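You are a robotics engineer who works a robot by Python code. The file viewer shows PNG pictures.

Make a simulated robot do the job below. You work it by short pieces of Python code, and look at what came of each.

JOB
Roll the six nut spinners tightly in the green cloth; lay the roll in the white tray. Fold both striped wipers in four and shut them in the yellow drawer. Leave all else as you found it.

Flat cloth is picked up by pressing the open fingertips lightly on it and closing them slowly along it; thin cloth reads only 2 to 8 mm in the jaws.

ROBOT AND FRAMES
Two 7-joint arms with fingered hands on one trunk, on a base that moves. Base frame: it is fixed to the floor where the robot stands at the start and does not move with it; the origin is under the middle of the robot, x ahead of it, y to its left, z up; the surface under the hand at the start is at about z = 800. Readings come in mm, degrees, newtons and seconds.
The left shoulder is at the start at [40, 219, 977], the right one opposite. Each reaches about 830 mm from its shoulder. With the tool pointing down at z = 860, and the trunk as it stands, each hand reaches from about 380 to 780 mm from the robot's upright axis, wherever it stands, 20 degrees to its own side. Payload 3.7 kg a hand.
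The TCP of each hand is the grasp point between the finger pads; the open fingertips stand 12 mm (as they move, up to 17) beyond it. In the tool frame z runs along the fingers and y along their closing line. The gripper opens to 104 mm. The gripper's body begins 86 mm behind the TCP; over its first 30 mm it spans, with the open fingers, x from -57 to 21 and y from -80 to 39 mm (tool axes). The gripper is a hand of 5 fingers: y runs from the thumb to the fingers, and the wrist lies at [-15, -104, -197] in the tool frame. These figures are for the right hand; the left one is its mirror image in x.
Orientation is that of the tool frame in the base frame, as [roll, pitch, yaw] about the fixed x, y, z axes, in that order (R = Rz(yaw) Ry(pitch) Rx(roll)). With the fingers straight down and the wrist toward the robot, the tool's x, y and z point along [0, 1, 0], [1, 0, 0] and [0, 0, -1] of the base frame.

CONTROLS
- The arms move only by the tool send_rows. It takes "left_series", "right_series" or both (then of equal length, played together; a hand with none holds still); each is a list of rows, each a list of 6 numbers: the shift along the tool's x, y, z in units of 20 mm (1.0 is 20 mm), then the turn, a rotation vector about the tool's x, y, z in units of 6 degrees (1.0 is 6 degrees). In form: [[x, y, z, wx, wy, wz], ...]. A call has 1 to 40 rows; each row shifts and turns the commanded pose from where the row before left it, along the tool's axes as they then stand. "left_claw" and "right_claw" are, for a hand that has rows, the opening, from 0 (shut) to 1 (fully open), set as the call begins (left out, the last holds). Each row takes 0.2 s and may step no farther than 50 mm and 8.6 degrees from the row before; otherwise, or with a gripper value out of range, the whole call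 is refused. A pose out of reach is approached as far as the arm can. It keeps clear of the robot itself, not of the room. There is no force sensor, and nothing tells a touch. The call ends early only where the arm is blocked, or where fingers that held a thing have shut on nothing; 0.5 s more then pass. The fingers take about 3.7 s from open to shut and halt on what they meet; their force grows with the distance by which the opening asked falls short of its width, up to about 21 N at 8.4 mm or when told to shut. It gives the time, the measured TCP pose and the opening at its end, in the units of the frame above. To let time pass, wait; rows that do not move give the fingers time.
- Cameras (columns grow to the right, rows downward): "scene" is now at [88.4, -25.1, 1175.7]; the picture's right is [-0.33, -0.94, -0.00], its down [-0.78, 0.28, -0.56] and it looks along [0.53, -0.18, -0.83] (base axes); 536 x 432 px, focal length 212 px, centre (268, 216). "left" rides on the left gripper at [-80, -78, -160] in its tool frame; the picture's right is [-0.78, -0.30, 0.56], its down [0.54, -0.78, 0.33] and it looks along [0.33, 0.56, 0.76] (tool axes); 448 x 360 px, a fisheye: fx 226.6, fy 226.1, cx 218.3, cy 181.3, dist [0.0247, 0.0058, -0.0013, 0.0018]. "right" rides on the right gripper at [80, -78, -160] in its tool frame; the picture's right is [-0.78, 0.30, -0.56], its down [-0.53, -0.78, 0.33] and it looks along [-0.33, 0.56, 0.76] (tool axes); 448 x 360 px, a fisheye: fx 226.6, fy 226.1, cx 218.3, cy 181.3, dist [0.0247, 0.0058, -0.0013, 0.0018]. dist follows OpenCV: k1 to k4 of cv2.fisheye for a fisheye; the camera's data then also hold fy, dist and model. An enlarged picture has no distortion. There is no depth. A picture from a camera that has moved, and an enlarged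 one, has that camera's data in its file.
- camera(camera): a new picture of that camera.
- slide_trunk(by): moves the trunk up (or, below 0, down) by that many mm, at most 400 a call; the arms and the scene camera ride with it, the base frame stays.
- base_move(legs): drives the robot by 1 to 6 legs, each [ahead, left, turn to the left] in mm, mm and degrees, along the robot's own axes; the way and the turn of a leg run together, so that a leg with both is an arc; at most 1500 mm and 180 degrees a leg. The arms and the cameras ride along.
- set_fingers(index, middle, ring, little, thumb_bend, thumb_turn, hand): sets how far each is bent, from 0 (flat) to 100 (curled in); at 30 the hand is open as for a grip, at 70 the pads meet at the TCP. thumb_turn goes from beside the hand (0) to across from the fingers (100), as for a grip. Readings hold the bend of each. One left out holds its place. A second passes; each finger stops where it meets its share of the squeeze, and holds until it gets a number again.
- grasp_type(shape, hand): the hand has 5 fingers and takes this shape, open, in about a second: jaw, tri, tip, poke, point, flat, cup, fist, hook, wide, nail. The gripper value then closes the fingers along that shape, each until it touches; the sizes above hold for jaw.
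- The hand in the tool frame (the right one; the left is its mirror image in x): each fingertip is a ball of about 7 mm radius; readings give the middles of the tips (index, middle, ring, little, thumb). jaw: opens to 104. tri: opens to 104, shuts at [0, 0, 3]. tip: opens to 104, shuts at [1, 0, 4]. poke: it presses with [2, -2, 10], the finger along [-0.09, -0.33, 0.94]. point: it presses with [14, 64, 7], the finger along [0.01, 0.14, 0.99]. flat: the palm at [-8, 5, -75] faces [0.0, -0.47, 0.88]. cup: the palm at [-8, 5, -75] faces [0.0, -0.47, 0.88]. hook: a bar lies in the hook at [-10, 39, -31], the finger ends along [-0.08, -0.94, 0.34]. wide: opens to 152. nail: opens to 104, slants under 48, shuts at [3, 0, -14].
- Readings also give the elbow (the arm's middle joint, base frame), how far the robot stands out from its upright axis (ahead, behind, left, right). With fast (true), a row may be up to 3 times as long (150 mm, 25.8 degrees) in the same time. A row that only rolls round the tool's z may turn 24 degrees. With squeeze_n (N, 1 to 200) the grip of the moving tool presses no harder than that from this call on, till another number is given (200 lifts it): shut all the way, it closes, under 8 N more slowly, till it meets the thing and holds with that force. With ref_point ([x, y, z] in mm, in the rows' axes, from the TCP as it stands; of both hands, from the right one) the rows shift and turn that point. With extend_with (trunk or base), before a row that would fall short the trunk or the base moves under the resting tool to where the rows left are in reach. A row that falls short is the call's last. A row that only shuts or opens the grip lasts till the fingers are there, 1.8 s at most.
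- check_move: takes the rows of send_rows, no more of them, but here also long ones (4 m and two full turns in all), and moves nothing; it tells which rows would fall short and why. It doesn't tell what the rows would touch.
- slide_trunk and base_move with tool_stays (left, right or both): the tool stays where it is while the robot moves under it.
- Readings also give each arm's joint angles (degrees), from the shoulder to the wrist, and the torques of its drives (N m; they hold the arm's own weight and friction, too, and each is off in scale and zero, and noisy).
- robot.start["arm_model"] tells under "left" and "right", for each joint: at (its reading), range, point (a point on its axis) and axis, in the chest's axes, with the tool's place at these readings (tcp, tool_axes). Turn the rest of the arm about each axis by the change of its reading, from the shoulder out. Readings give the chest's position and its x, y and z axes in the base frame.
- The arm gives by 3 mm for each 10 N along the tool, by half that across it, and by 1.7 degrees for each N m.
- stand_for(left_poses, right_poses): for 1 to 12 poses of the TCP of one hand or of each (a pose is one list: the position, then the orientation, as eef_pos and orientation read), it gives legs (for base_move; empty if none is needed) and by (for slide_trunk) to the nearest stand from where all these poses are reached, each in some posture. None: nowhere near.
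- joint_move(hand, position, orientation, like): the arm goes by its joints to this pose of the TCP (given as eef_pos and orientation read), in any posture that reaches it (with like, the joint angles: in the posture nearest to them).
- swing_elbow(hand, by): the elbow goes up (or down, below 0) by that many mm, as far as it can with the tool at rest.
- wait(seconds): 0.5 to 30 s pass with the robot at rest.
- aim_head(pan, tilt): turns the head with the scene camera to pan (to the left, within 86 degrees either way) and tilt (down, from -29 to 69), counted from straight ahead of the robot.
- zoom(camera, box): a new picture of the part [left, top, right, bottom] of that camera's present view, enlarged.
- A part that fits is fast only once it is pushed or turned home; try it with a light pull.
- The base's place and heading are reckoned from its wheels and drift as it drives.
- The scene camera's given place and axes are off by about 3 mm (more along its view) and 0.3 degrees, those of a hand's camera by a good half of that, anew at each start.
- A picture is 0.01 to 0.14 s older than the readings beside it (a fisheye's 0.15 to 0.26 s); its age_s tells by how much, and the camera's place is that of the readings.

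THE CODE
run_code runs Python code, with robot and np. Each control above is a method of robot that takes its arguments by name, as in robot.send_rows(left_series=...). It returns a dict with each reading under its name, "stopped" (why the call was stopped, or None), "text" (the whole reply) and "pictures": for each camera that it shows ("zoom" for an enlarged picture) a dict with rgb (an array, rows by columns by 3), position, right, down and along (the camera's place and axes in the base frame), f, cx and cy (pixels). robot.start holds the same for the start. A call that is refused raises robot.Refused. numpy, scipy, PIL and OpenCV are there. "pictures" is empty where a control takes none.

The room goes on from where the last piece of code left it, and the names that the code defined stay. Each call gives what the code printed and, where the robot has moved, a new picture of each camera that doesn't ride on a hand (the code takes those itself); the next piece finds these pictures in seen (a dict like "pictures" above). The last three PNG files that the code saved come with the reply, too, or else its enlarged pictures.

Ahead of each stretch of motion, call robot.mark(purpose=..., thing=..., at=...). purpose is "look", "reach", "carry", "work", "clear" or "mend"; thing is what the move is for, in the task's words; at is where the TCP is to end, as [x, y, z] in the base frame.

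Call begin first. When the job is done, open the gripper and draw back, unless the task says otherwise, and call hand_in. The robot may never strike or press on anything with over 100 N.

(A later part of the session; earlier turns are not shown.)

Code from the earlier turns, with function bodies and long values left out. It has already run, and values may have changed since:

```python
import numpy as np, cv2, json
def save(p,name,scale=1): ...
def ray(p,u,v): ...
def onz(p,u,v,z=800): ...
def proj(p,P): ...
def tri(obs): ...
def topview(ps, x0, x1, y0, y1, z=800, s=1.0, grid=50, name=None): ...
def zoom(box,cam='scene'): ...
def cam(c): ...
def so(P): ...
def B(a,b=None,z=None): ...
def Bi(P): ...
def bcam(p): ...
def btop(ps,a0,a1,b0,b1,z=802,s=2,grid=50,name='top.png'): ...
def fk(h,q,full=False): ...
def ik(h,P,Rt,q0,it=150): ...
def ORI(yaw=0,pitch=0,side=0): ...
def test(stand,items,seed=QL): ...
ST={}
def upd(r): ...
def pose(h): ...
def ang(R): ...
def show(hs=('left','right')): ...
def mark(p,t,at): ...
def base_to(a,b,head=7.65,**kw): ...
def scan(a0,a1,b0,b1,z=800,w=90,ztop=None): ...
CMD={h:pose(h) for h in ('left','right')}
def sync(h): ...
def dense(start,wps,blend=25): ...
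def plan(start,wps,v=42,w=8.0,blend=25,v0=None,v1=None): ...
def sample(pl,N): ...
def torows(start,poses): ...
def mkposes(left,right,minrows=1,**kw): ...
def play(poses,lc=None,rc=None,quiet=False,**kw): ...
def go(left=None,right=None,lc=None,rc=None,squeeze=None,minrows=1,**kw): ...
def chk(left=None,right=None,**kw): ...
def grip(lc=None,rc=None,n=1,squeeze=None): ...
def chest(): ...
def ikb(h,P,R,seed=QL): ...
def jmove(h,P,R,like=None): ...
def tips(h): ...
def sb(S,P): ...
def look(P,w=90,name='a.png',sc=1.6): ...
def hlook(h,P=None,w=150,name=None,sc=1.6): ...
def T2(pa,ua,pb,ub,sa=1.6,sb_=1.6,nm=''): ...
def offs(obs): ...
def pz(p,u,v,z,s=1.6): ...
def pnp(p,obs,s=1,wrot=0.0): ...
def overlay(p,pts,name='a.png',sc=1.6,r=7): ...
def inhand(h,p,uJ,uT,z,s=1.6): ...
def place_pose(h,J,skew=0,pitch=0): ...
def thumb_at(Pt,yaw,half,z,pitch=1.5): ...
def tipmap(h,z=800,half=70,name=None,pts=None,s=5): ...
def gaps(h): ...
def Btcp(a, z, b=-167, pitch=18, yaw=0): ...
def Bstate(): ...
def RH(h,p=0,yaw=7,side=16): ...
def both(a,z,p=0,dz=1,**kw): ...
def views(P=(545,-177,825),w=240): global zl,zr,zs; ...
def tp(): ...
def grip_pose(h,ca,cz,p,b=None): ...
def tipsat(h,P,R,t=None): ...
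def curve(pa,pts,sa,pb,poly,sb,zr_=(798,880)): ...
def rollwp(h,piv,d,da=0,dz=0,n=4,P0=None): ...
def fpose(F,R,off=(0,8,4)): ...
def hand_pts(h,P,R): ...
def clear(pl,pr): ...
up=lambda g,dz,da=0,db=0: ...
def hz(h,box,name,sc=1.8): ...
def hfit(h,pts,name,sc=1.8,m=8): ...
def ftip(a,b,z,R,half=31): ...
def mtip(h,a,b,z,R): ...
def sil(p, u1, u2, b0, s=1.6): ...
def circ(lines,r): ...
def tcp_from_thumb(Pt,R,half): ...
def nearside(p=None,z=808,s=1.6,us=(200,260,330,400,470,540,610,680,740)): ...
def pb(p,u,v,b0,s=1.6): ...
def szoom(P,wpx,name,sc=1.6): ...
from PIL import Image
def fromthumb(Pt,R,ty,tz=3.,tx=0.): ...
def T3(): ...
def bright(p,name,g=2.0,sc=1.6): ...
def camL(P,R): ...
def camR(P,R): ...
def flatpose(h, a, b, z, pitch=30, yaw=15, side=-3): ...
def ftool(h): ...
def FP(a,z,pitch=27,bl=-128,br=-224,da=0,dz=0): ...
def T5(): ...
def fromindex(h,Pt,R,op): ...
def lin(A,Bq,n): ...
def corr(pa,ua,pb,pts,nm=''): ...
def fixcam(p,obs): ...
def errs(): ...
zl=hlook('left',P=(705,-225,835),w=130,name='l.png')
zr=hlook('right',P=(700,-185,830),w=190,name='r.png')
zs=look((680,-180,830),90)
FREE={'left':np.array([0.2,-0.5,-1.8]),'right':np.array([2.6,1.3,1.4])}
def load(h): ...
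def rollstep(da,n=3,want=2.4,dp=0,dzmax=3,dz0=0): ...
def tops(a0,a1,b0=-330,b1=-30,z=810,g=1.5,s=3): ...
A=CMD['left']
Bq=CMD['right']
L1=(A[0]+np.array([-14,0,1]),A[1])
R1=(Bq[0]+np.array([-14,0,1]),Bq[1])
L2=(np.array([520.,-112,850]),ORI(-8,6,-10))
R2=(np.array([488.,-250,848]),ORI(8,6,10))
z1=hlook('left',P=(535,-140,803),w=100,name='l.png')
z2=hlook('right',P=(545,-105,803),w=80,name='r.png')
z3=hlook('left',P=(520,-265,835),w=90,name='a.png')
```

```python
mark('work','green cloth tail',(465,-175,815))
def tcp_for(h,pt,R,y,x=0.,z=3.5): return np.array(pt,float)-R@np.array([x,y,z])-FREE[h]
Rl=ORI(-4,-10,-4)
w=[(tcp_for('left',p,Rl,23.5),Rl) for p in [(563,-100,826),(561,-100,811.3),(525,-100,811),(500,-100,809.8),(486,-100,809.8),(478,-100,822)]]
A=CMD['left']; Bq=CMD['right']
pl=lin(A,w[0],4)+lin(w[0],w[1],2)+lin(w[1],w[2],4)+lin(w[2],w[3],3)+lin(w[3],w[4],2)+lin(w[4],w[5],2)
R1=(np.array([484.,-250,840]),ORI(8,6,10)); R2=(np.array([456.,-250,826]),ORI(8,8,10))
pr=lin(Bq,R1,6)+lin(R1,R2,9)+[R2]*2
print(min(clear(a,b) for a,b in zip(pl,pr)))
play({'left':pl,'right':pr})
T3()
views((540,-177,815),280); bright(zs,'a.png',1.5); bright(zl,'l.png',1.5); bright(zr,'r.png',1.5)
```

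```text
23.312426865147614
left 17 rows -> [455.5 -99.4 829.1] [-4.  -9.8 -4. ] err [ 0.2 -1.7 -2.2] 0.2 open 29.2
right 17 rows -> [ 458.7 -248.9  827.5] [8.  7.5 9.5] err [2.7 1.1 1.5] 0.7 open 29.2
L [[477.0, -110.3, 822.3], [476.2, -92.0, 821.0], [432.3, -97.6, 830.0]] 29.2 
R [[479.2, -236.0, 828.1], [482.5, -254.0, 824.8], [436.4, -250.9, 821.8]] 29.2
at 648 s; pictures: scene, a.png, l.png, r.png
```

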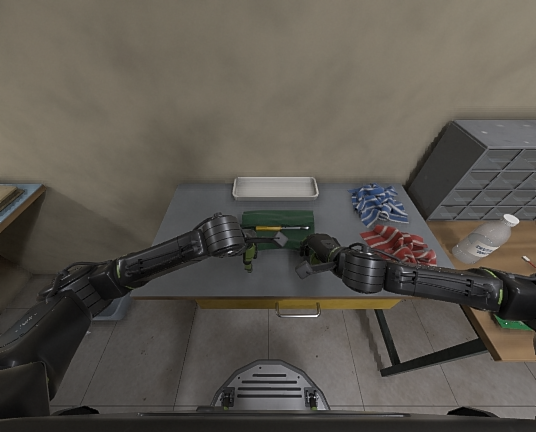

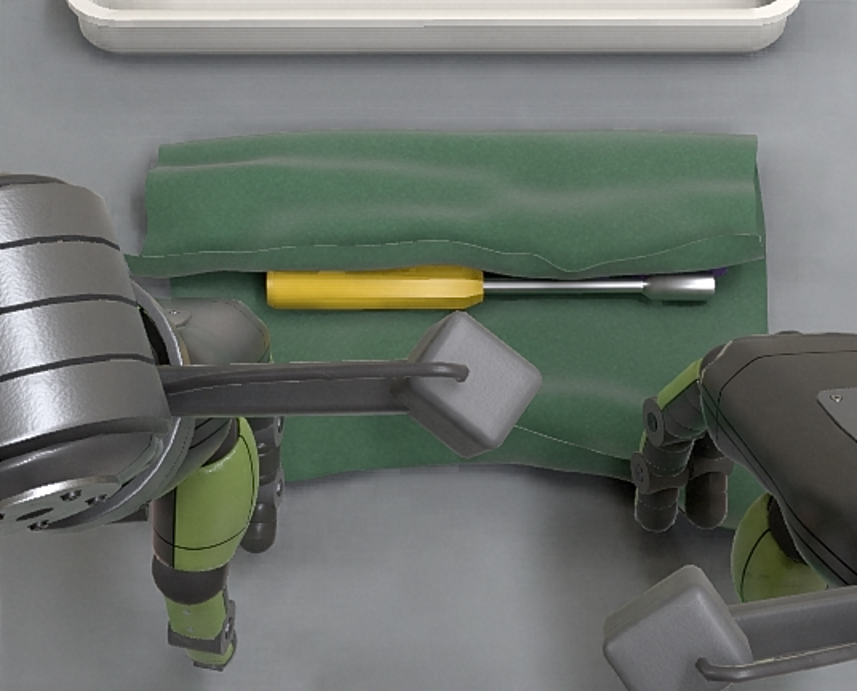

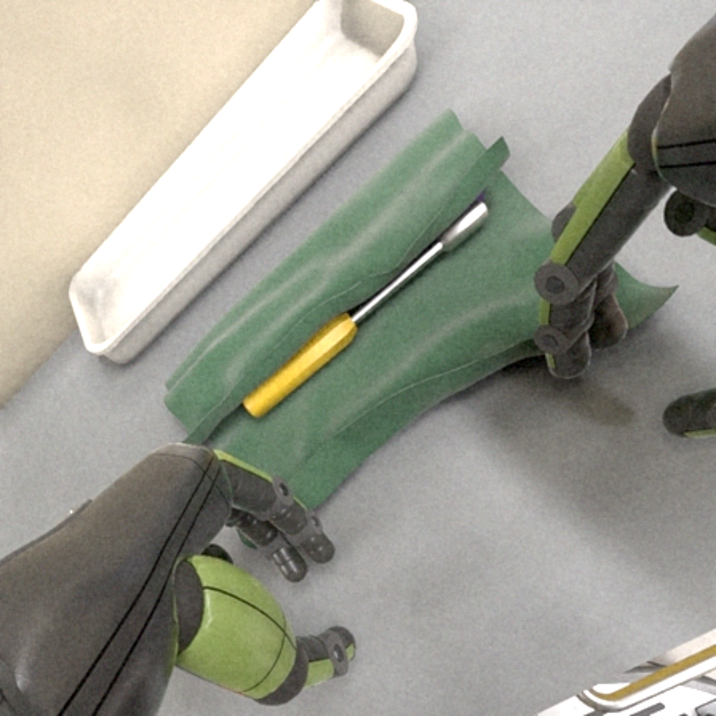

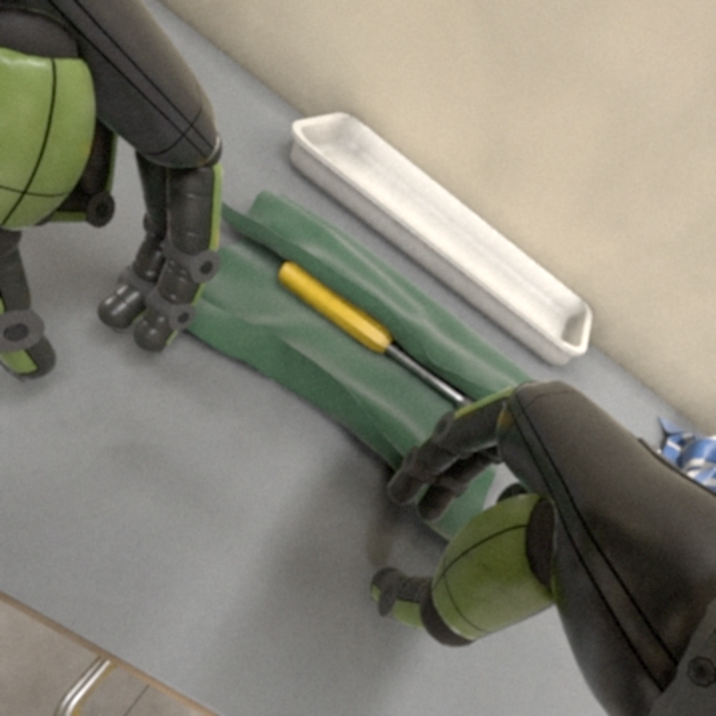

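```python
print(pz(zs,268,290,811).round(0),pz(zs,483,288,811).round(0),pz(zs,645,288,808).round(0),pz(zs,714,288,808).round(0))
print('hem edge',pz(zs,300,361,805).round(0),pz(zs,400,362,805).round(0),'fold',pz(zs,300,478,803).round(0),pz(zs,500,465,803).round(0))
print(ST['left_fingertips'],ST['right_fingertips'])
def cinchpose(h,af,b,o,zt,dz=3.,yaw=8,side=8):
    # af,b: finger-pair centre ; zt thumb tip centre z ; fingers dz higher
    s=1 if h=='right' else -1
    d=o+16.5; pit=np.degrees(np.arcsin((dz+2.3)/d))
    R=ORI(s*yaw,pit,s*side)
    f=R@np.array([0,d/2,3.5]); t=R@np.array([0,-d/2,2.5])
    P=np.array([af-f[0],b-f[1],zt-t[2]])
    return P-FREE[h],R
FREE['left']=np.array([0.3,-1.0,-2.0]); FREE['right']=np.array([2.6,1.1,1.4])
for o,af in ((8,562),(50,585),(100,608)):
    a_,b_=cinchpose('left',af,-124,o,807),cinchpose('right',af+2,-253,o,807.5)
    print(o,a_[0].round(1),ang(a_[1]),b_[0].round(1),round(clear(a_,b_),1))
```

```text
[ 589. -109.  811.] [ 590. -192.  811.] [ 593. -255.  808.] [ 593. -281.  808.]
hem edge [ 560. -122.  805.] [ 560. -160.  805.] fold [ 510. -124.  803.] [ 516. -195.  803.]
[[-9.1, 23.0, 3.6], [9.1, 21.2, 3.9], [24.9, -6.9, -55.9], [36.0, -8.6, -61.7], [0.4, -23.1, 3.0]] [[9.4, 22.0, 3.9], [-9.2, 22.4, 4.2], [-25.7, -7.9, -54.6], [-35.4, -8.0, -61.7], [0.6, -22.9, 2.9]]
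8 [ 549.2 -120.7  814.1] [-8.  12.5 -8. ] [ 548.9 -256.4  811.2] 0.3
50 [ 551.7 -117.9  814.1] [-8.   4.6 -8. ] [ 551.4 -259.2  811.2] 0.1
100 [ 550.  -114.4  814.1] [-8.   2.6 -8. ] [ 549.7 -262.7  811.2] 5.4
at 648 s; pictures: none, as the robot has not moved
```

```python
mark('reach','green cloth tail',(549,-188,813))
l0=cinchpose('left',562,-124,8,808); r0=cinchpose('right',564,-253,8,808.3)
up=lambda p,dz,da=0:(p[0]+np.array([da,0,dz]),p[1])
go(left=[up(CMD['left'],16,6),up(l0,34,-25),up(l0,14),l0],right=[up(CMD['right'],22,-4),up(r0,36,-25),up(r0,14),r0],lc=8,rc=8,minrows=13)
T3(); print(load('left').round(1),load('right').round(1))
views((590,-177,815),240); bright(zs,'a.png',1.5); bright(zl,'l.png',1.5); bright(zr,'r.png',1.5)
```

```text
left 13 rows -> [ 549.3 -122.3  814.6] [-8.  12.5 -7.9] err [ 0.1 -1.6 -0.5] 0.1 open 8.2
right 13 rows -> [ 550.4 -255.6  814. ] [ 8.2 12.4  7.7] err [1.5 0.7 2. ] 0.4 open 7.4
L [[559.7, -132.4, 814.7], [561.9, -115.4, 812.7], [538.6, -122.3, 809.6]] 8.2 
R [[560.9, -244.6, 813.5], [563.8, -262.7, 811.3], [540.2, -256.5, 808.2]] 7.4
[-0.2 -0.6  1.5] [-1.1 -0.4  0.6]
at 651 s; pictures: scene, a.png, l.png, r.png
```

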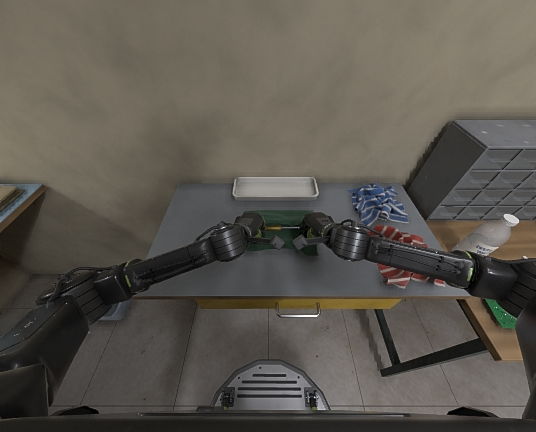

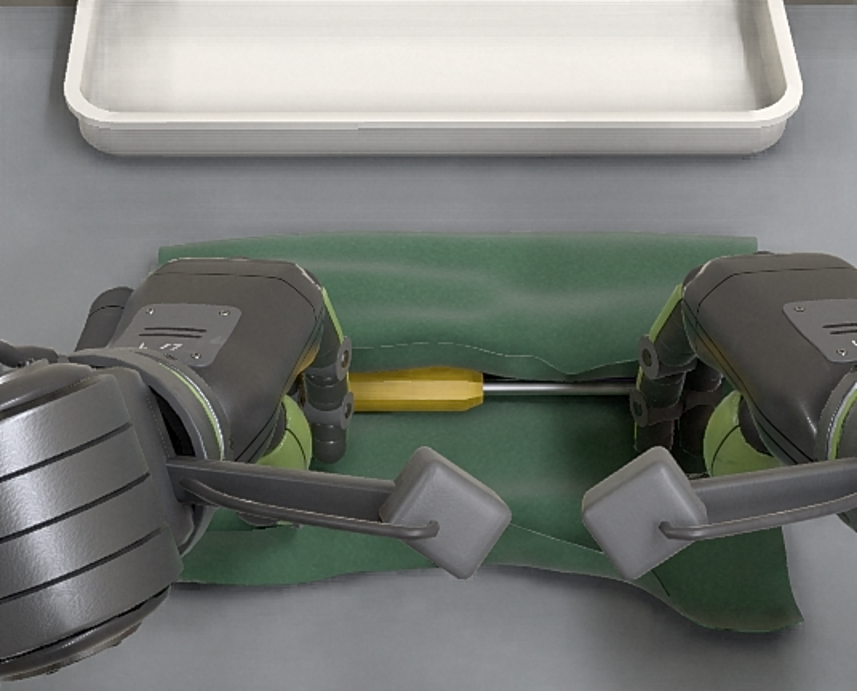

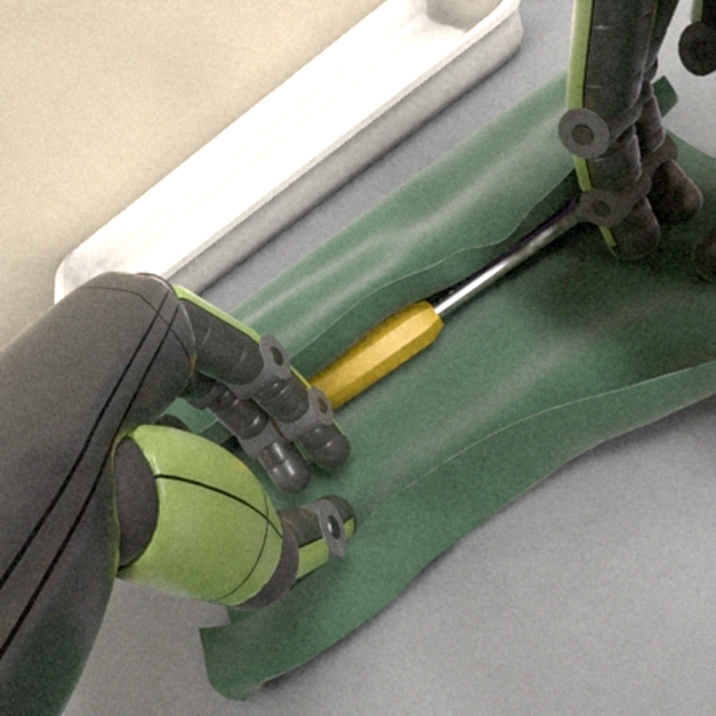

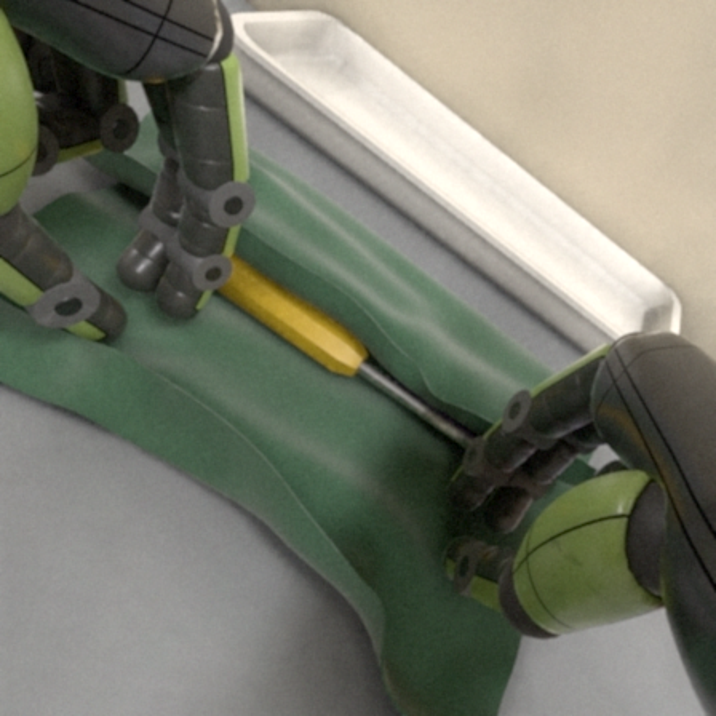

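```python
mark('work','green cloth roll',(552,-188,813))
ZL,ZR=806.8,806.0
l0=cinchpose('left',562,-124,8,ZL,dz=3.5); r0=cinchpose('right',564,-253,8,ZR,dz=4)
play({'left':[l0],'right':[r0]},quiet=True)
def spread(o0,o1,afl0,afl1,afr0,afr1,extra=1):
    n=int(np.ceil((o1-o0)/5.6)); pl=[];pr=[]
    for k in range(1,n+1):
        t=k/n; o=o0+(o1-o0)*t
        pl.append(cinchpose('left',afl0+(afl1-afl0)*t,-124,o,ZL,dz=3.5)); pr.append(cinchpose('right',afr0+(afr1-afr0)*t,-253,o,ZR,dz=4))
    play({'left':pl+pl[-1:]*extra,'right':pr+pr[-1:]*extra},lc=o1,rc=o1,quiet=True)
    T3(); print('load',load('left').round(1),load('right').round(1))
spread(8,48,562,584,564,586)
views((610,-177,815),240); bright(zs,'a.png',1.5); bright(zl,'l.png',1.5); bright(zr,'r.png',1.5)
```

```text
L [[581.5, -133.1, 813.6], [584.2, -117.0, 812.6], [522.1, -115.4, 808.4]] 46.4 
R [[582.9, -244.3, 814.8], [588.3, -261.8, 811.9], [521.4, -262.0, 807.9]] 49.1
load [ 0.  -0.7  2.3] [-0.5 -0.3  3.3]
at 654 s; pictures: scene, a.png, l.png, r.png
```

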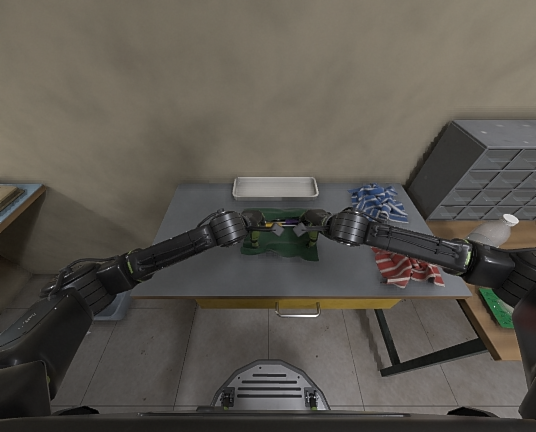

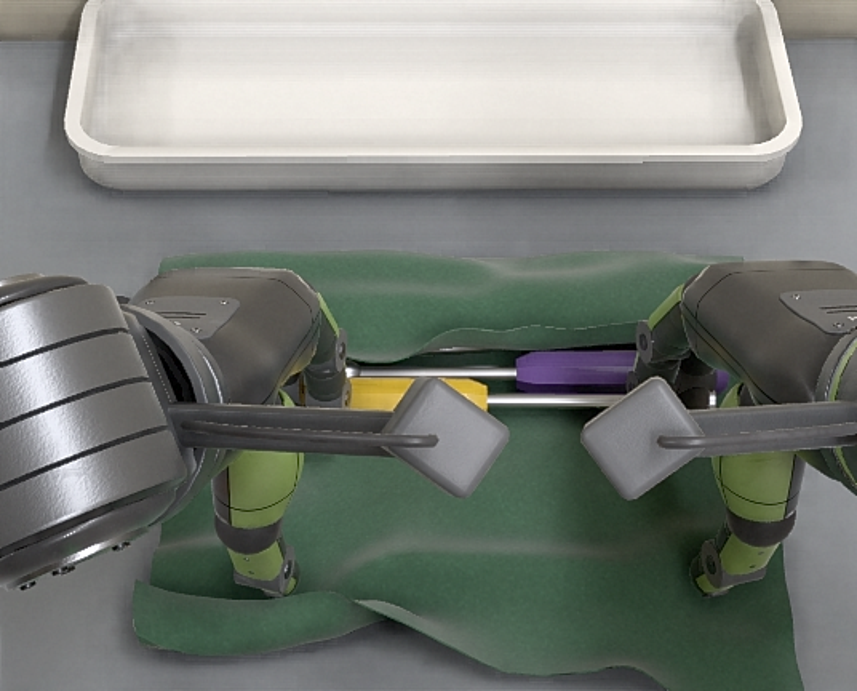

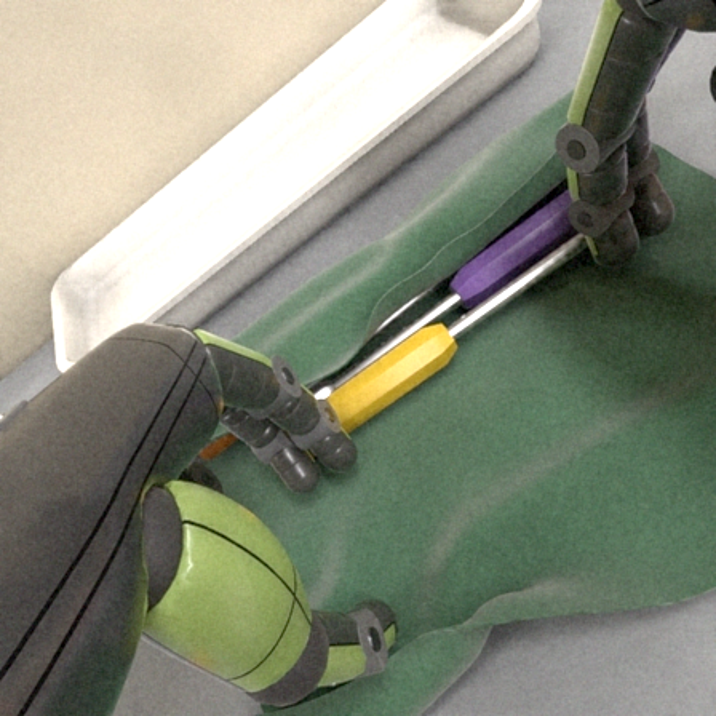

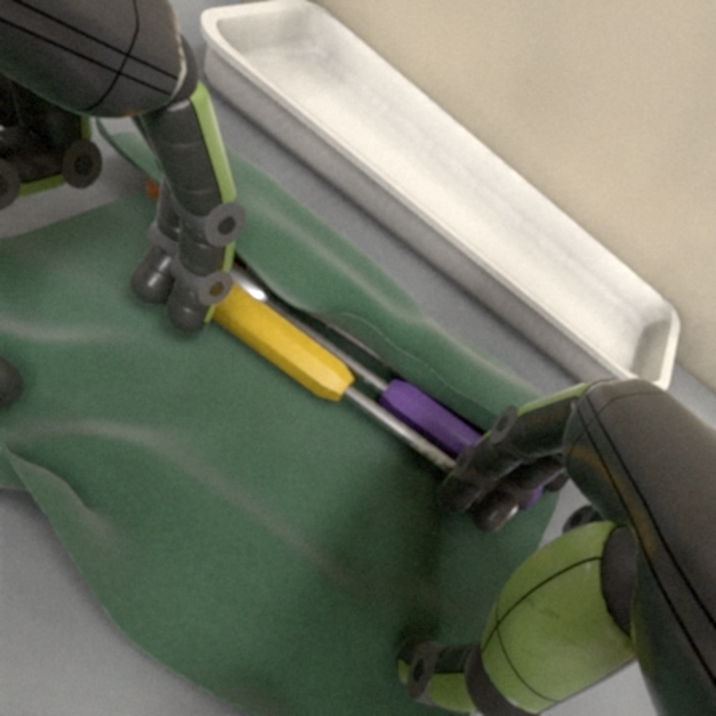

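```python
zl=hlook('left',P=(630,-195,818),w=120,name='l.png'); zr=hlook('right',P=(630,-175,818),w=120,name='r.png'); zs=look((630,-190,818),50)
bright(zs,'a.png',1.6); bright(zl,'l.png',1.6); bright(zr,'r.png',1.6)
```

```text
at 654 s; pictures: a.png, l.png, r.png
```

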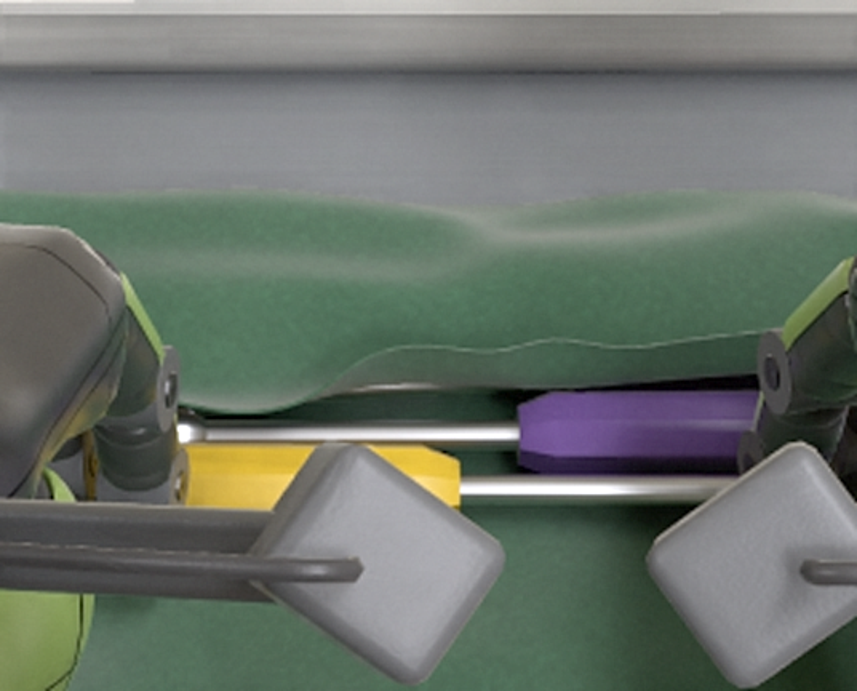

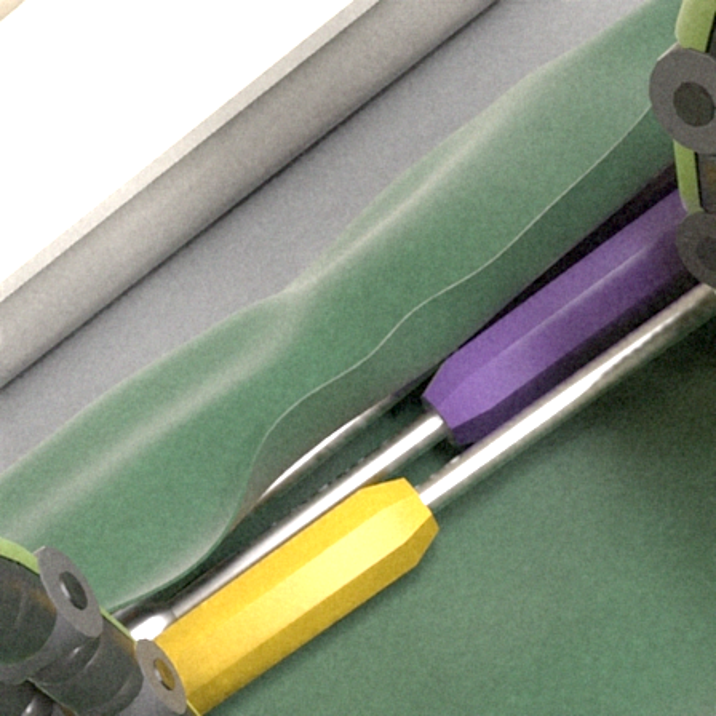

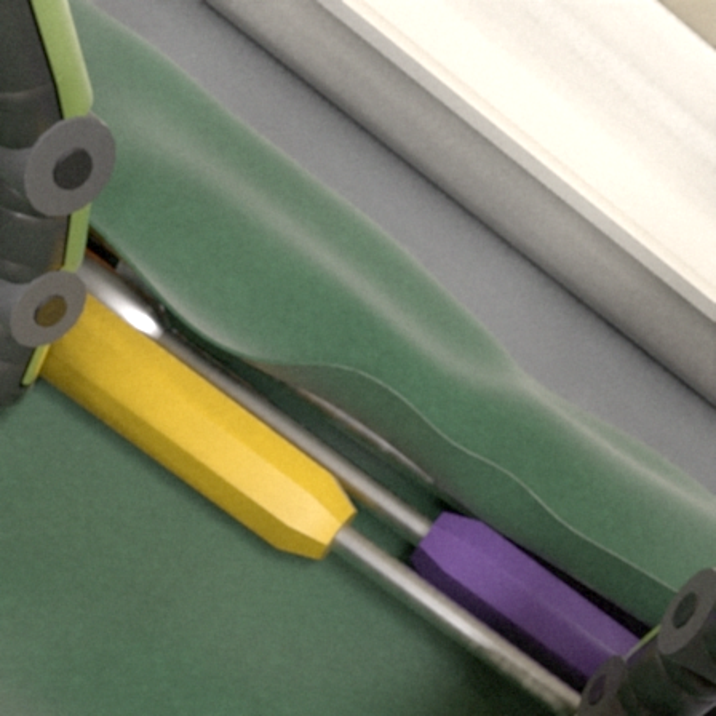

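```python
T2(zl,(428,497),zs,(460,485),nm='yellow neck'); T2(zl,(437,424),zs,(519,432),nm='purple neck')
T2(zl,(287,290),zs,(480,215),nm='rear notch'); T2(zl,(415,308),zs,(552,340),nm='J bump')
for u,v in [(100,193),(250,190),(400,200),(480,213),(600,193),(780,190)]: print('rear',pz(zs,u,v,811).round(0),pz(zs,u,v,820).round(0))
for u,v in [(0,468),(150,365),(287,290),(420,165),(560,62)]: print('rearL',pz(zl,u,v,811).round(0),pz(zl,u,v,820).round(0))
for u,v in [(230,411),(400,348),(640,346),(760,331)]: print('edge',pz(zs,u,v,822).round(0))
print('black shaft',pz(zs,420,387,810).round(0),'purple shaft',pz(zs,300,432,810).round(0),'purple sock',pz(zs,185,430,810).round(0))
```

```text
yellow neck [ 599.5 -194.3  813.9] [1. 1.]
purple neck [ 623.4 -207.4  802.3] [0.5 0.5]
rear notch [ 674.7 -202.4  811.2] [1.2 1.2]
J bump [ 625.1 -212.6  828. ] [0.6 0.6]
rear [ 682. -122.  811.] [ 673. -123.  820.]
rear [ 683. -154.  811.] [ 674. -154.  820.]
rear [ 680. -185.  811.] [ 671. -184.  820.]
rear [ 676. -201.  811.] [ 668. -201.  820.]
rear [ 682. -227.  811.] [ 673. -225.  820.]
rear [ 683. -264.  811.] [ 674. -263.  820.]
rearL [ 687. -129.  811.] [ 674. -130.  820.]
rearL [ 683. -170.  811.] [ 670. -170.  820.]
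rearL [ 674. -203.  811.] [ 662. -201.  820.]
rearL [ 681. -242.  811.] [ 668. -238.  820.]
rearL [ 680. -277.  811.] [ 667. -271.  820.]
edge [ 613. -149.  822.]
edge [ 629. -183.  822.]
edge [ 629. -230.  822.]
edge [ 633. -254.  822.]
black shaft [ 629. -187.  810.] purple shaft [ 617. -163.  810.] purple sock [ 618. -141.  810.]
at 654 s; pictures: none, as the robot has not moved
```

```python
mark('work','green cloth roll',(622,-188,813))
def vpose(h,at,b,o,zt,pit,yaw=7,side=10):
    # thumb tip centre at (at,b,zt), opening o, pitch pit
    s=1 if h=='right' else -1
    R=ORI(s*yaw,pit,s*side); d=o+17.
    return np.array([at,b,zt])-R@np.array([0,-d/2,2.5])-FREE[h],R
A=CMD['left'];Bq=CMD['right']
l1=up(A,0,-14); r1=up(Bq,0,-14)
play({'left':lin(A,l1,2),'right':lin(Bq,r1,2)},quiet=True)
l2=up(l1,34,-2); r2=up(r1,36,-2)
l3=vpose('left',564,-122,100,842,1.5); r3=vpose('right',566,-254,100,842,1.5)
l4=vpose('left',564,-122,100,812,1.5); r4=vpose('right',566,-254,100,812.5,1.5)
pl=lin(l1,l2,3)+lin(l2,l3,7)+lin(l3,l4,3); pr=lin(r1,r2,3)+lin(r2,r3,7)+lin(r3,r4,3)
print(min(clear(a,b) for a,b in zip(pl,pr)))
play({'left':pl,'right':pr},lc=100,rc=100)
T3(); print('load',load('left').round(1),load('right').round(1))
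views((610,-177,815),240); bright(zs,'a.png',1.5); bright(zl,'l.png',1.5); bright(zr,'r.png',1.5)
```

```text
-14.311556005464055
left 13 rows -> [ 622.  -129.   816.4] [ -7.    1.7 -10.1] err [ 0.2 -1.4 -1.6] 0.2 open 96.7
right 13 rows -> [ 623.4 -247.7  815.5] [ 7.   1.5 10. ] err [1.9 0.7 0.4] 0.0 open 101.8
L [[676.6, -145.4, 815.5], [680.0, -127.8, 812.6], [564.5, -122.9, 812.7]] 96.7 
R [[676.9, -232.1, 815.0], [680.7, -248.8, 811.5], [565.6, -254.4, 812.2]] 101.8
load [-0.1 -0.4  0.4] [-0.7 -0.4 -1. ]
at 658 s; pictures: scene, a.png, l.png, r.png
```

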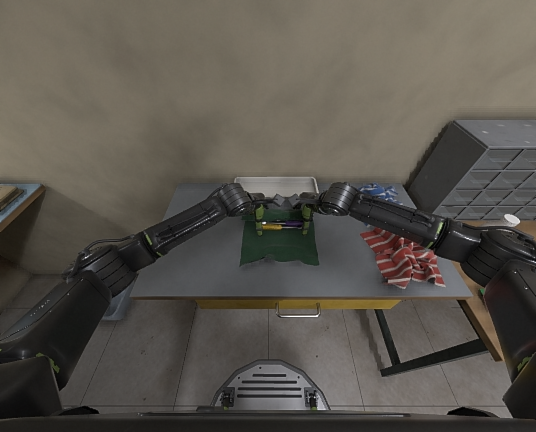

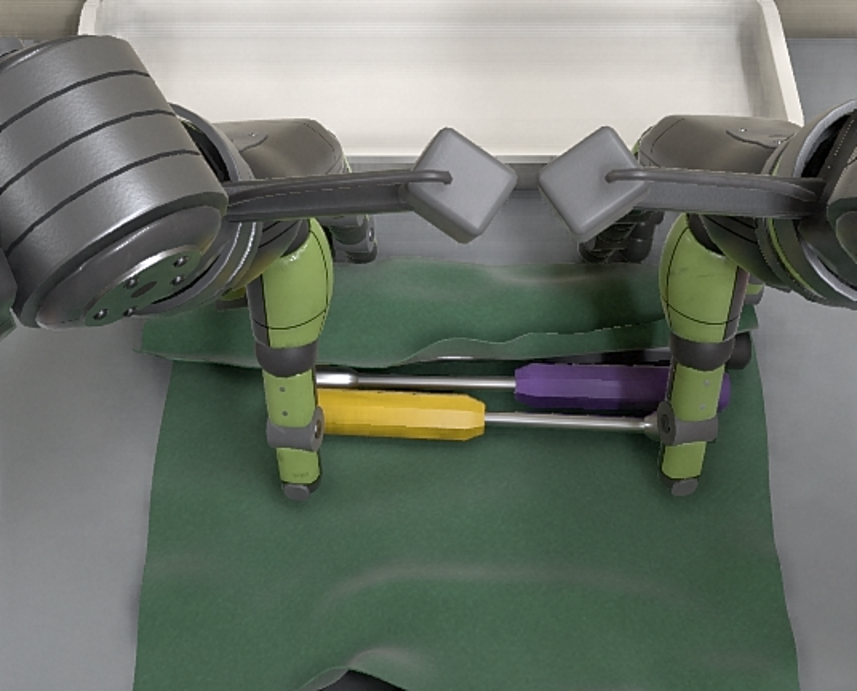

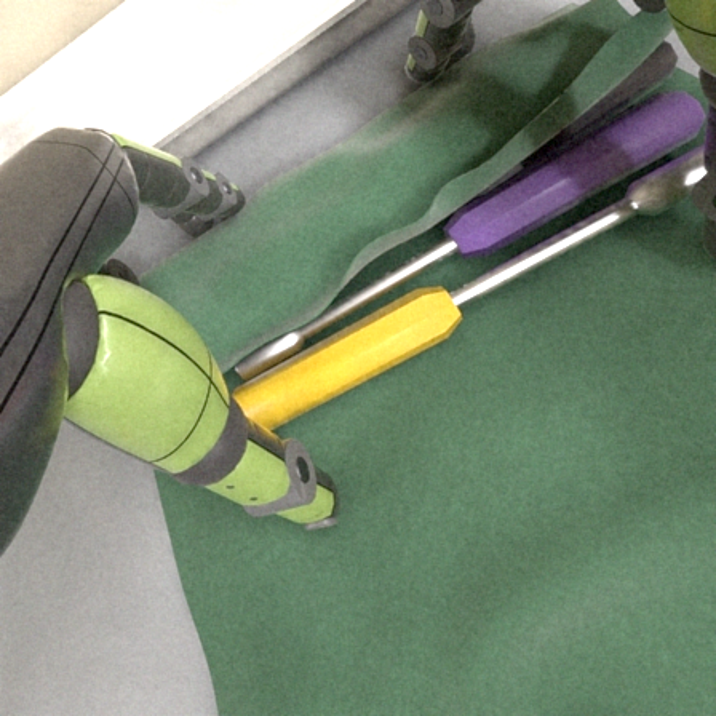

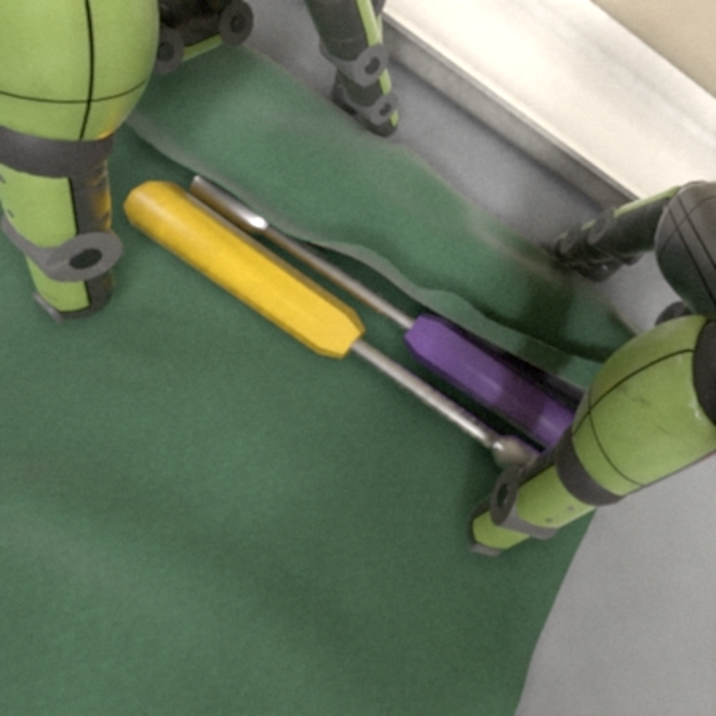

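```python
def vstep(o0,o1,at0,at1,zt0,zt1,zf0,zf1,sq=10,n=None,extra=1,side=12,bl=-124,br=-255):
    n=n or max(1,int(np.ceil(abs(o1-o0)/5.6))); pl=[];pr=[]
    for k in range(1,n+1):
        t=k/n; o=o0+(o1-o0)*t; at=at0+(at1-at0)*t; zt=zt0+(zt1-zt0)*t; zf=zf0+(zf1-zf0)*t
        pit=np.degrees(np.arcsin((zf-zt+1)/(o+17)))
        pl.append(vpose('left',at,bl,o,zt,pit,6,side)); pr.append(vpose('right',at+1,br,o,zt,pit,6,side))
    c=min(clear(a,b) for a,b in zip(pl,pr)); 
    if c<-12: print('clear',c); return
    play({'left':pl+pl[-1:]*extra,'right':pr+pr[-1:]*extra},lc=o1,rc=o1,quiet=True,squeeze_n=sq)
    T3(); print('clr',round(c,1),'load',load('left').round(1),load('right').round(1))
vstep(100,80,565,573,811,807.8,811,810.5,extra=0)
vstep(80,60,573,573,807.8,807.8,811,826,n=5)
views((610,-177,815),240); bright(zs,'a.png',1.5); bright(zl,'l.png',1.5); bright(zr,'r.png',1.5)
```

```text
L [[667.1, -143.4, 812.9], [667.1, -125.4, 809.4], [577.3, -125.3, 808.1]] 80.7 
R [[668.8, -236.3, 811.4], [670.3, -254.0, 808.0], [573.2, -255.6, 808.1]] 80.7
clr -4.1 load [ 0.1 -0.7  1.3] [-0.7 -0.6  0.4]
STOPPED: stopped in row 5 (left hand): the held thing left the tool; the commanded pose is now the measured one
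L [[646.1, -141.9, 828.8], [648.6, -123.9, 825.4], [573.0, -124.7, 810.2]] 62.4 
R [[647.0, -238.4, 827.5], [649.0, -256.6, 823.2], [573.7, -255.4, 809.1]] 60.8
clr 0.2 load [-0.3  1.   2. ] [-2.6 -1.1 -1.4]
at 662 s; pictures: scene, a.png, l.png, r.png
```

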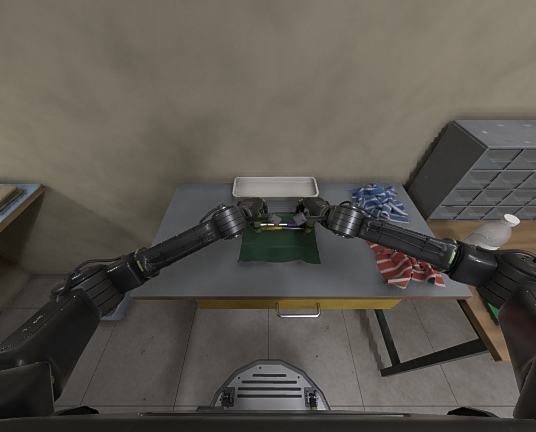

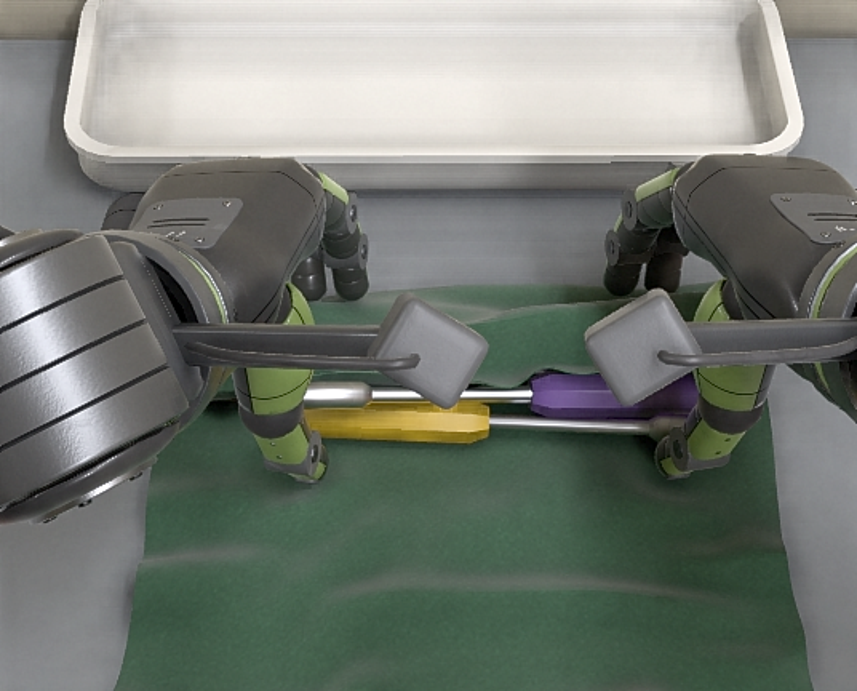

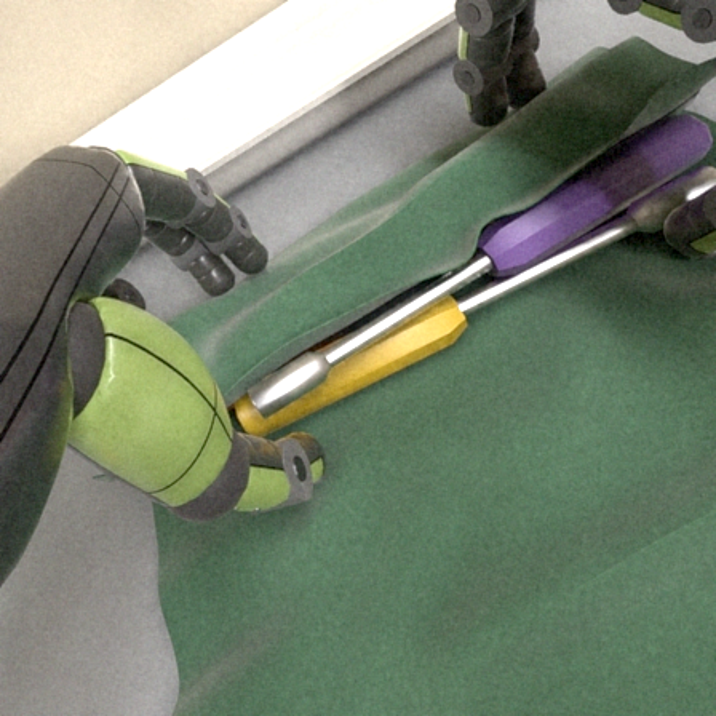

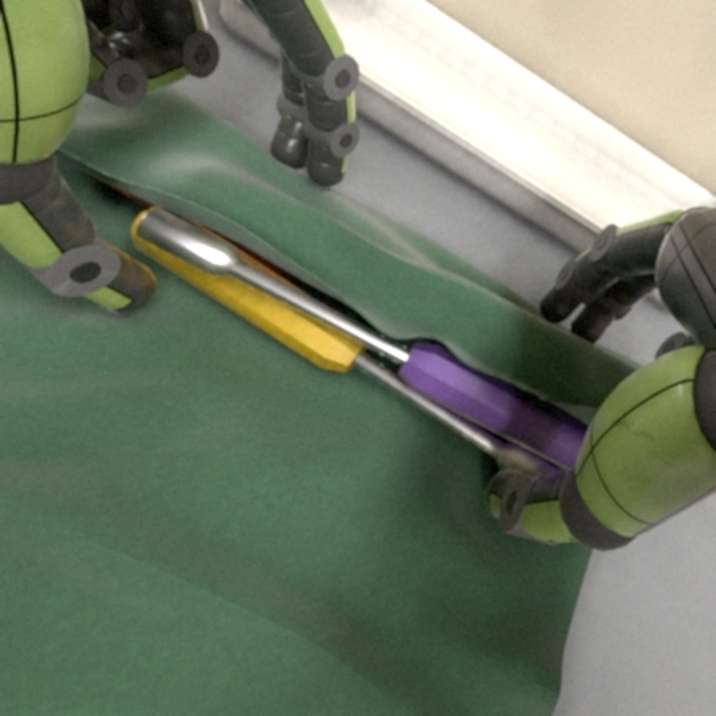

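```python
for h in ('left','right'): CMD[h]=(pose(h)[0]-FREE[h],pose(h)[1]) if False else CMD[h]
print(CMD['left'][0].round(1),CMD['right'][0].round(1))
for u,v in [(330,302),(420,286),(500,285),(590,287),(690,287)]: print('rear',pz(zs,u,v,811).round(0))
print('yellow front',pz(zs,400,441,805).round(0),'purple neck',pz(zs,531,396,815).round(0),'yellow neck',pz(zs,490,424,811).round(0))
z1=hlook('left',P=(615,-285,815),w=90,name='l.png'); bright(z1,'l.png',1.9)
z2=hlook('right',P=(615,-85,815),w=90,name='r.png'); bright(z2,'r.png',1.9)
```

```text
[ 610.4 -128.5  822. ] [ 611.1 -252.   820.6]
rear [ 654. -132.  811.]
rear [ 663. -169.  811.]
rear [ 663. -202.  811.]
rear [ 662. -238.  811.]
rear [ 662. -279.  811.]
yellow front [ 587. -160.  805.] purple neck [ 601. -210.  815.] yellow neck [ 591. -194.  811.]
at 662 s; pictures: l.png, r.png
```

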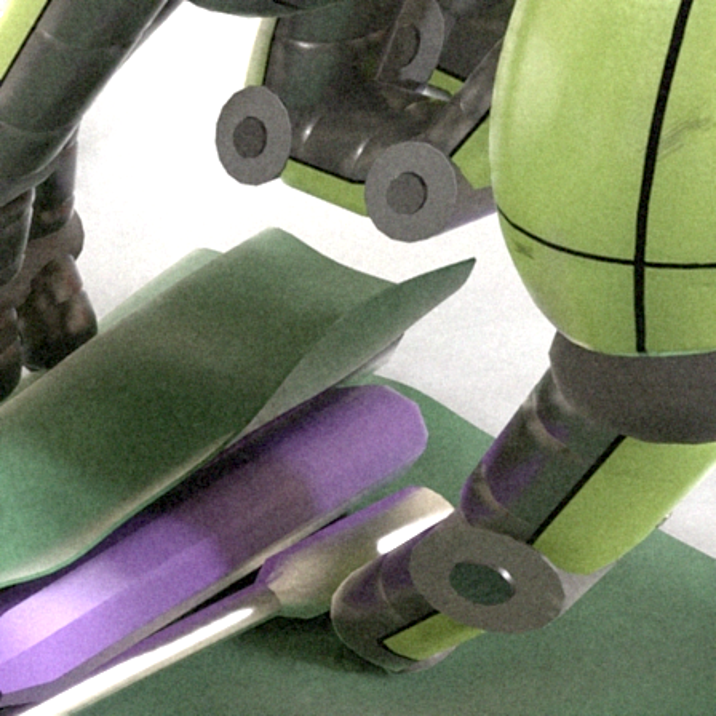

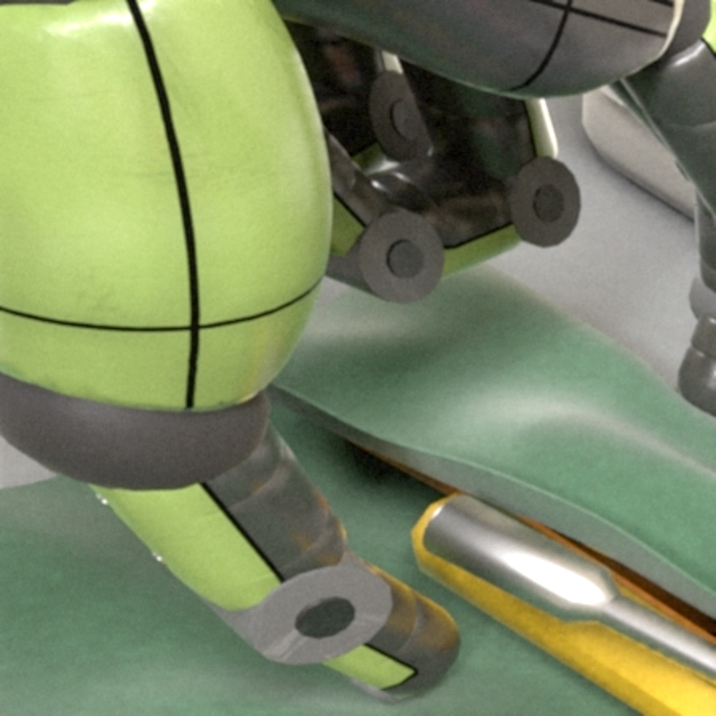

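```python
mark('work','green cloth roll',(606,-188,813))
l3=vpose('left',572,-124,92,809.5,9,6,12); r3=vpose('right',573,-255,92,809.5,9,6,12)
l4=vpose('left',572,-124,92,808.5,1.2,6,12); r4=vpose('right',573,-255,92,808.5,1.8,6,12)
pl=lin(CMD['left'],l3,6)+lin(l3,l4,2); pr=lin(CMD['right'],r3,6)+lin(r3,r4,2)
c=min(clear(a,b) for a,b in zip(pl,pr)); print(c)
assert c>-10
play({'left':pl,'right':pr},lc=92,rc=92,quiet=True); T3()
vstep(92,54,572,572,808.5,808.2,809.8,809.3,sq=10,extra=2)
views((610,-177,815),240); bright(zs,'a.png',1.5); bright(zl,'l.png',1.5); bright(zr,'r.png',1.5)
```

```text
-3.2422528412240226
L [[678.8, -143.0, 812.2], [680.5, -124.8, 808.5], [573.3, -123.1, 809.4]] 90.9 
R [[677.0, -235.6, 811.3], [678.6, -251.9, 807.4], [573.2, -255.5, 807.3]] 87.0
L [[642.5, -139.5, 811.4], [643.0, -121.2, 808.4], [572.1, -124.0, 809.1]] 55.4 
R [[641.2, -239.2, 811.2], [640.7, -257.0, 807.0], [579.4, -254.5, 808.2]] 48.8
clr -2.9 load [-0.1  1.2  1.4] [-1.3 -0.5  0.4]
at 666 s; pictures: scene, a.png, l.png, r.png
```

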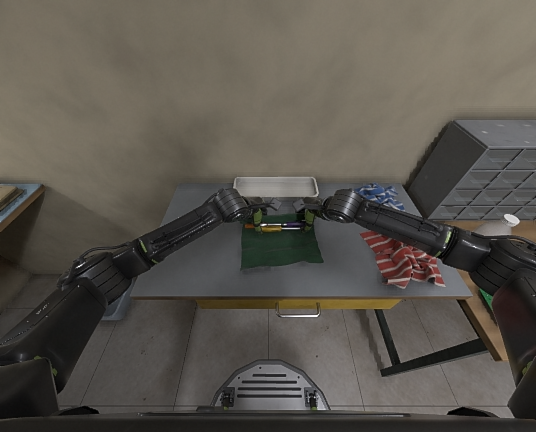

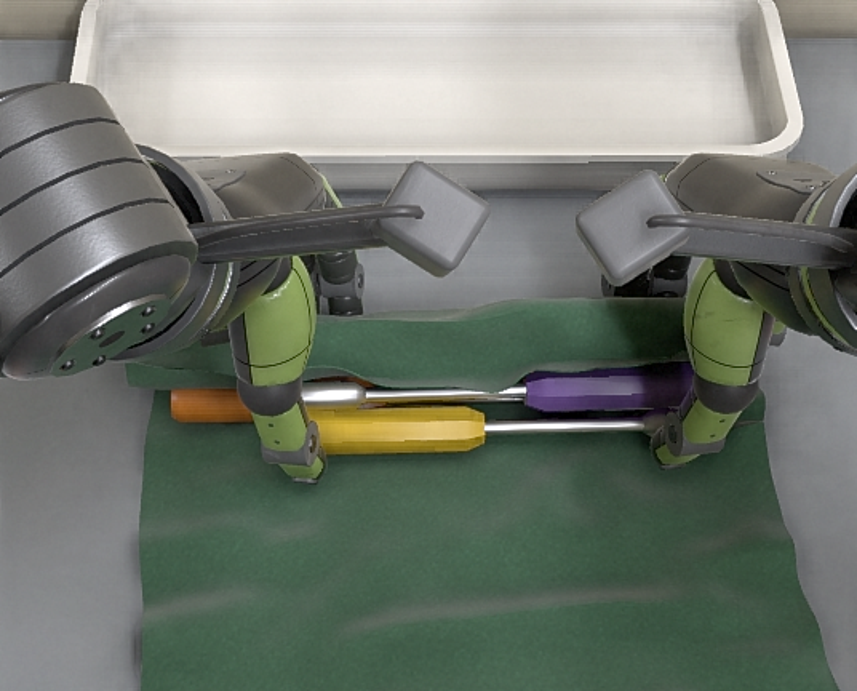

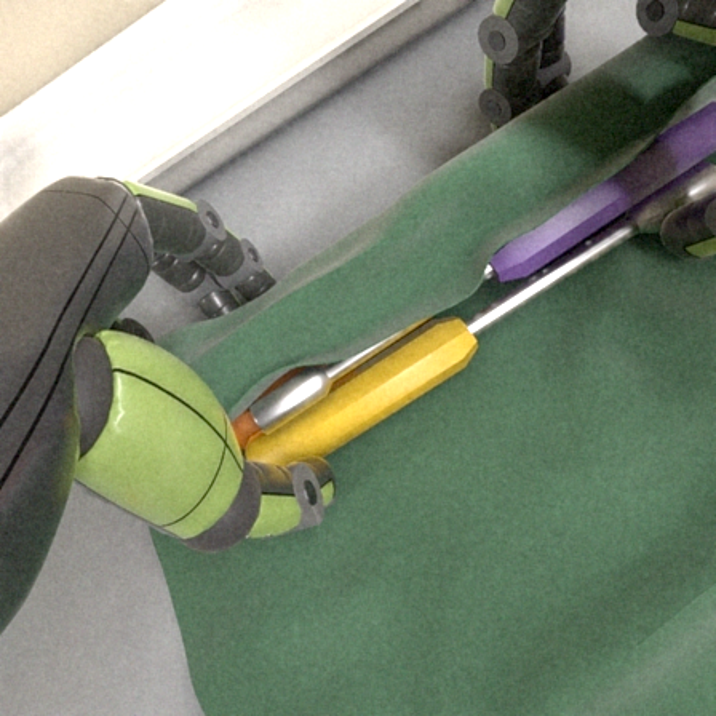

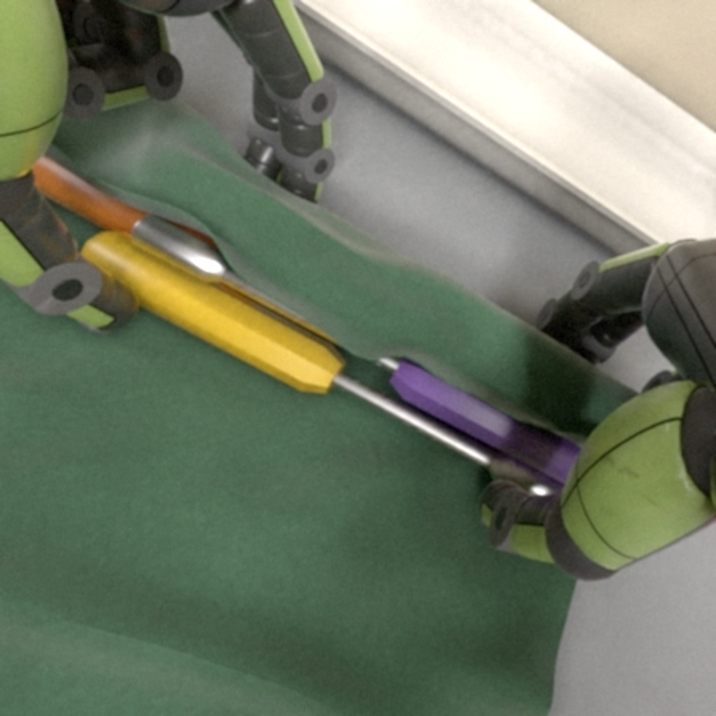

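```python
vstep(54,44,572,574,808.2,808.2,809.3,820,sq=10,n=5,extra=1)
views((605,-177,818),220); bright(zs,'a.png',1.5); bright(zl,'l.png',1.5); bright(zr,'r.png',1.5)
```

```text
STOPPED: stopped in row 6 (left hand): the held thing left the tool; the commanded pose is now the measured one
L [[633.2, -139.8, 828.0], [636.2, -121.7, 824.0], [575.2, -125.3, 813.7]] 46.4 
R [[629.4, -240.6, 820.9], [632.1, -258.2, 817.6], [579.6, -253.3, 808.9]] 40.6
clr 2.1 load [-0.3  1.   2. ] [-2.6 -1.1 -1.4]
at 668 s; pictures: scene, a.png, l.png, r.png
```

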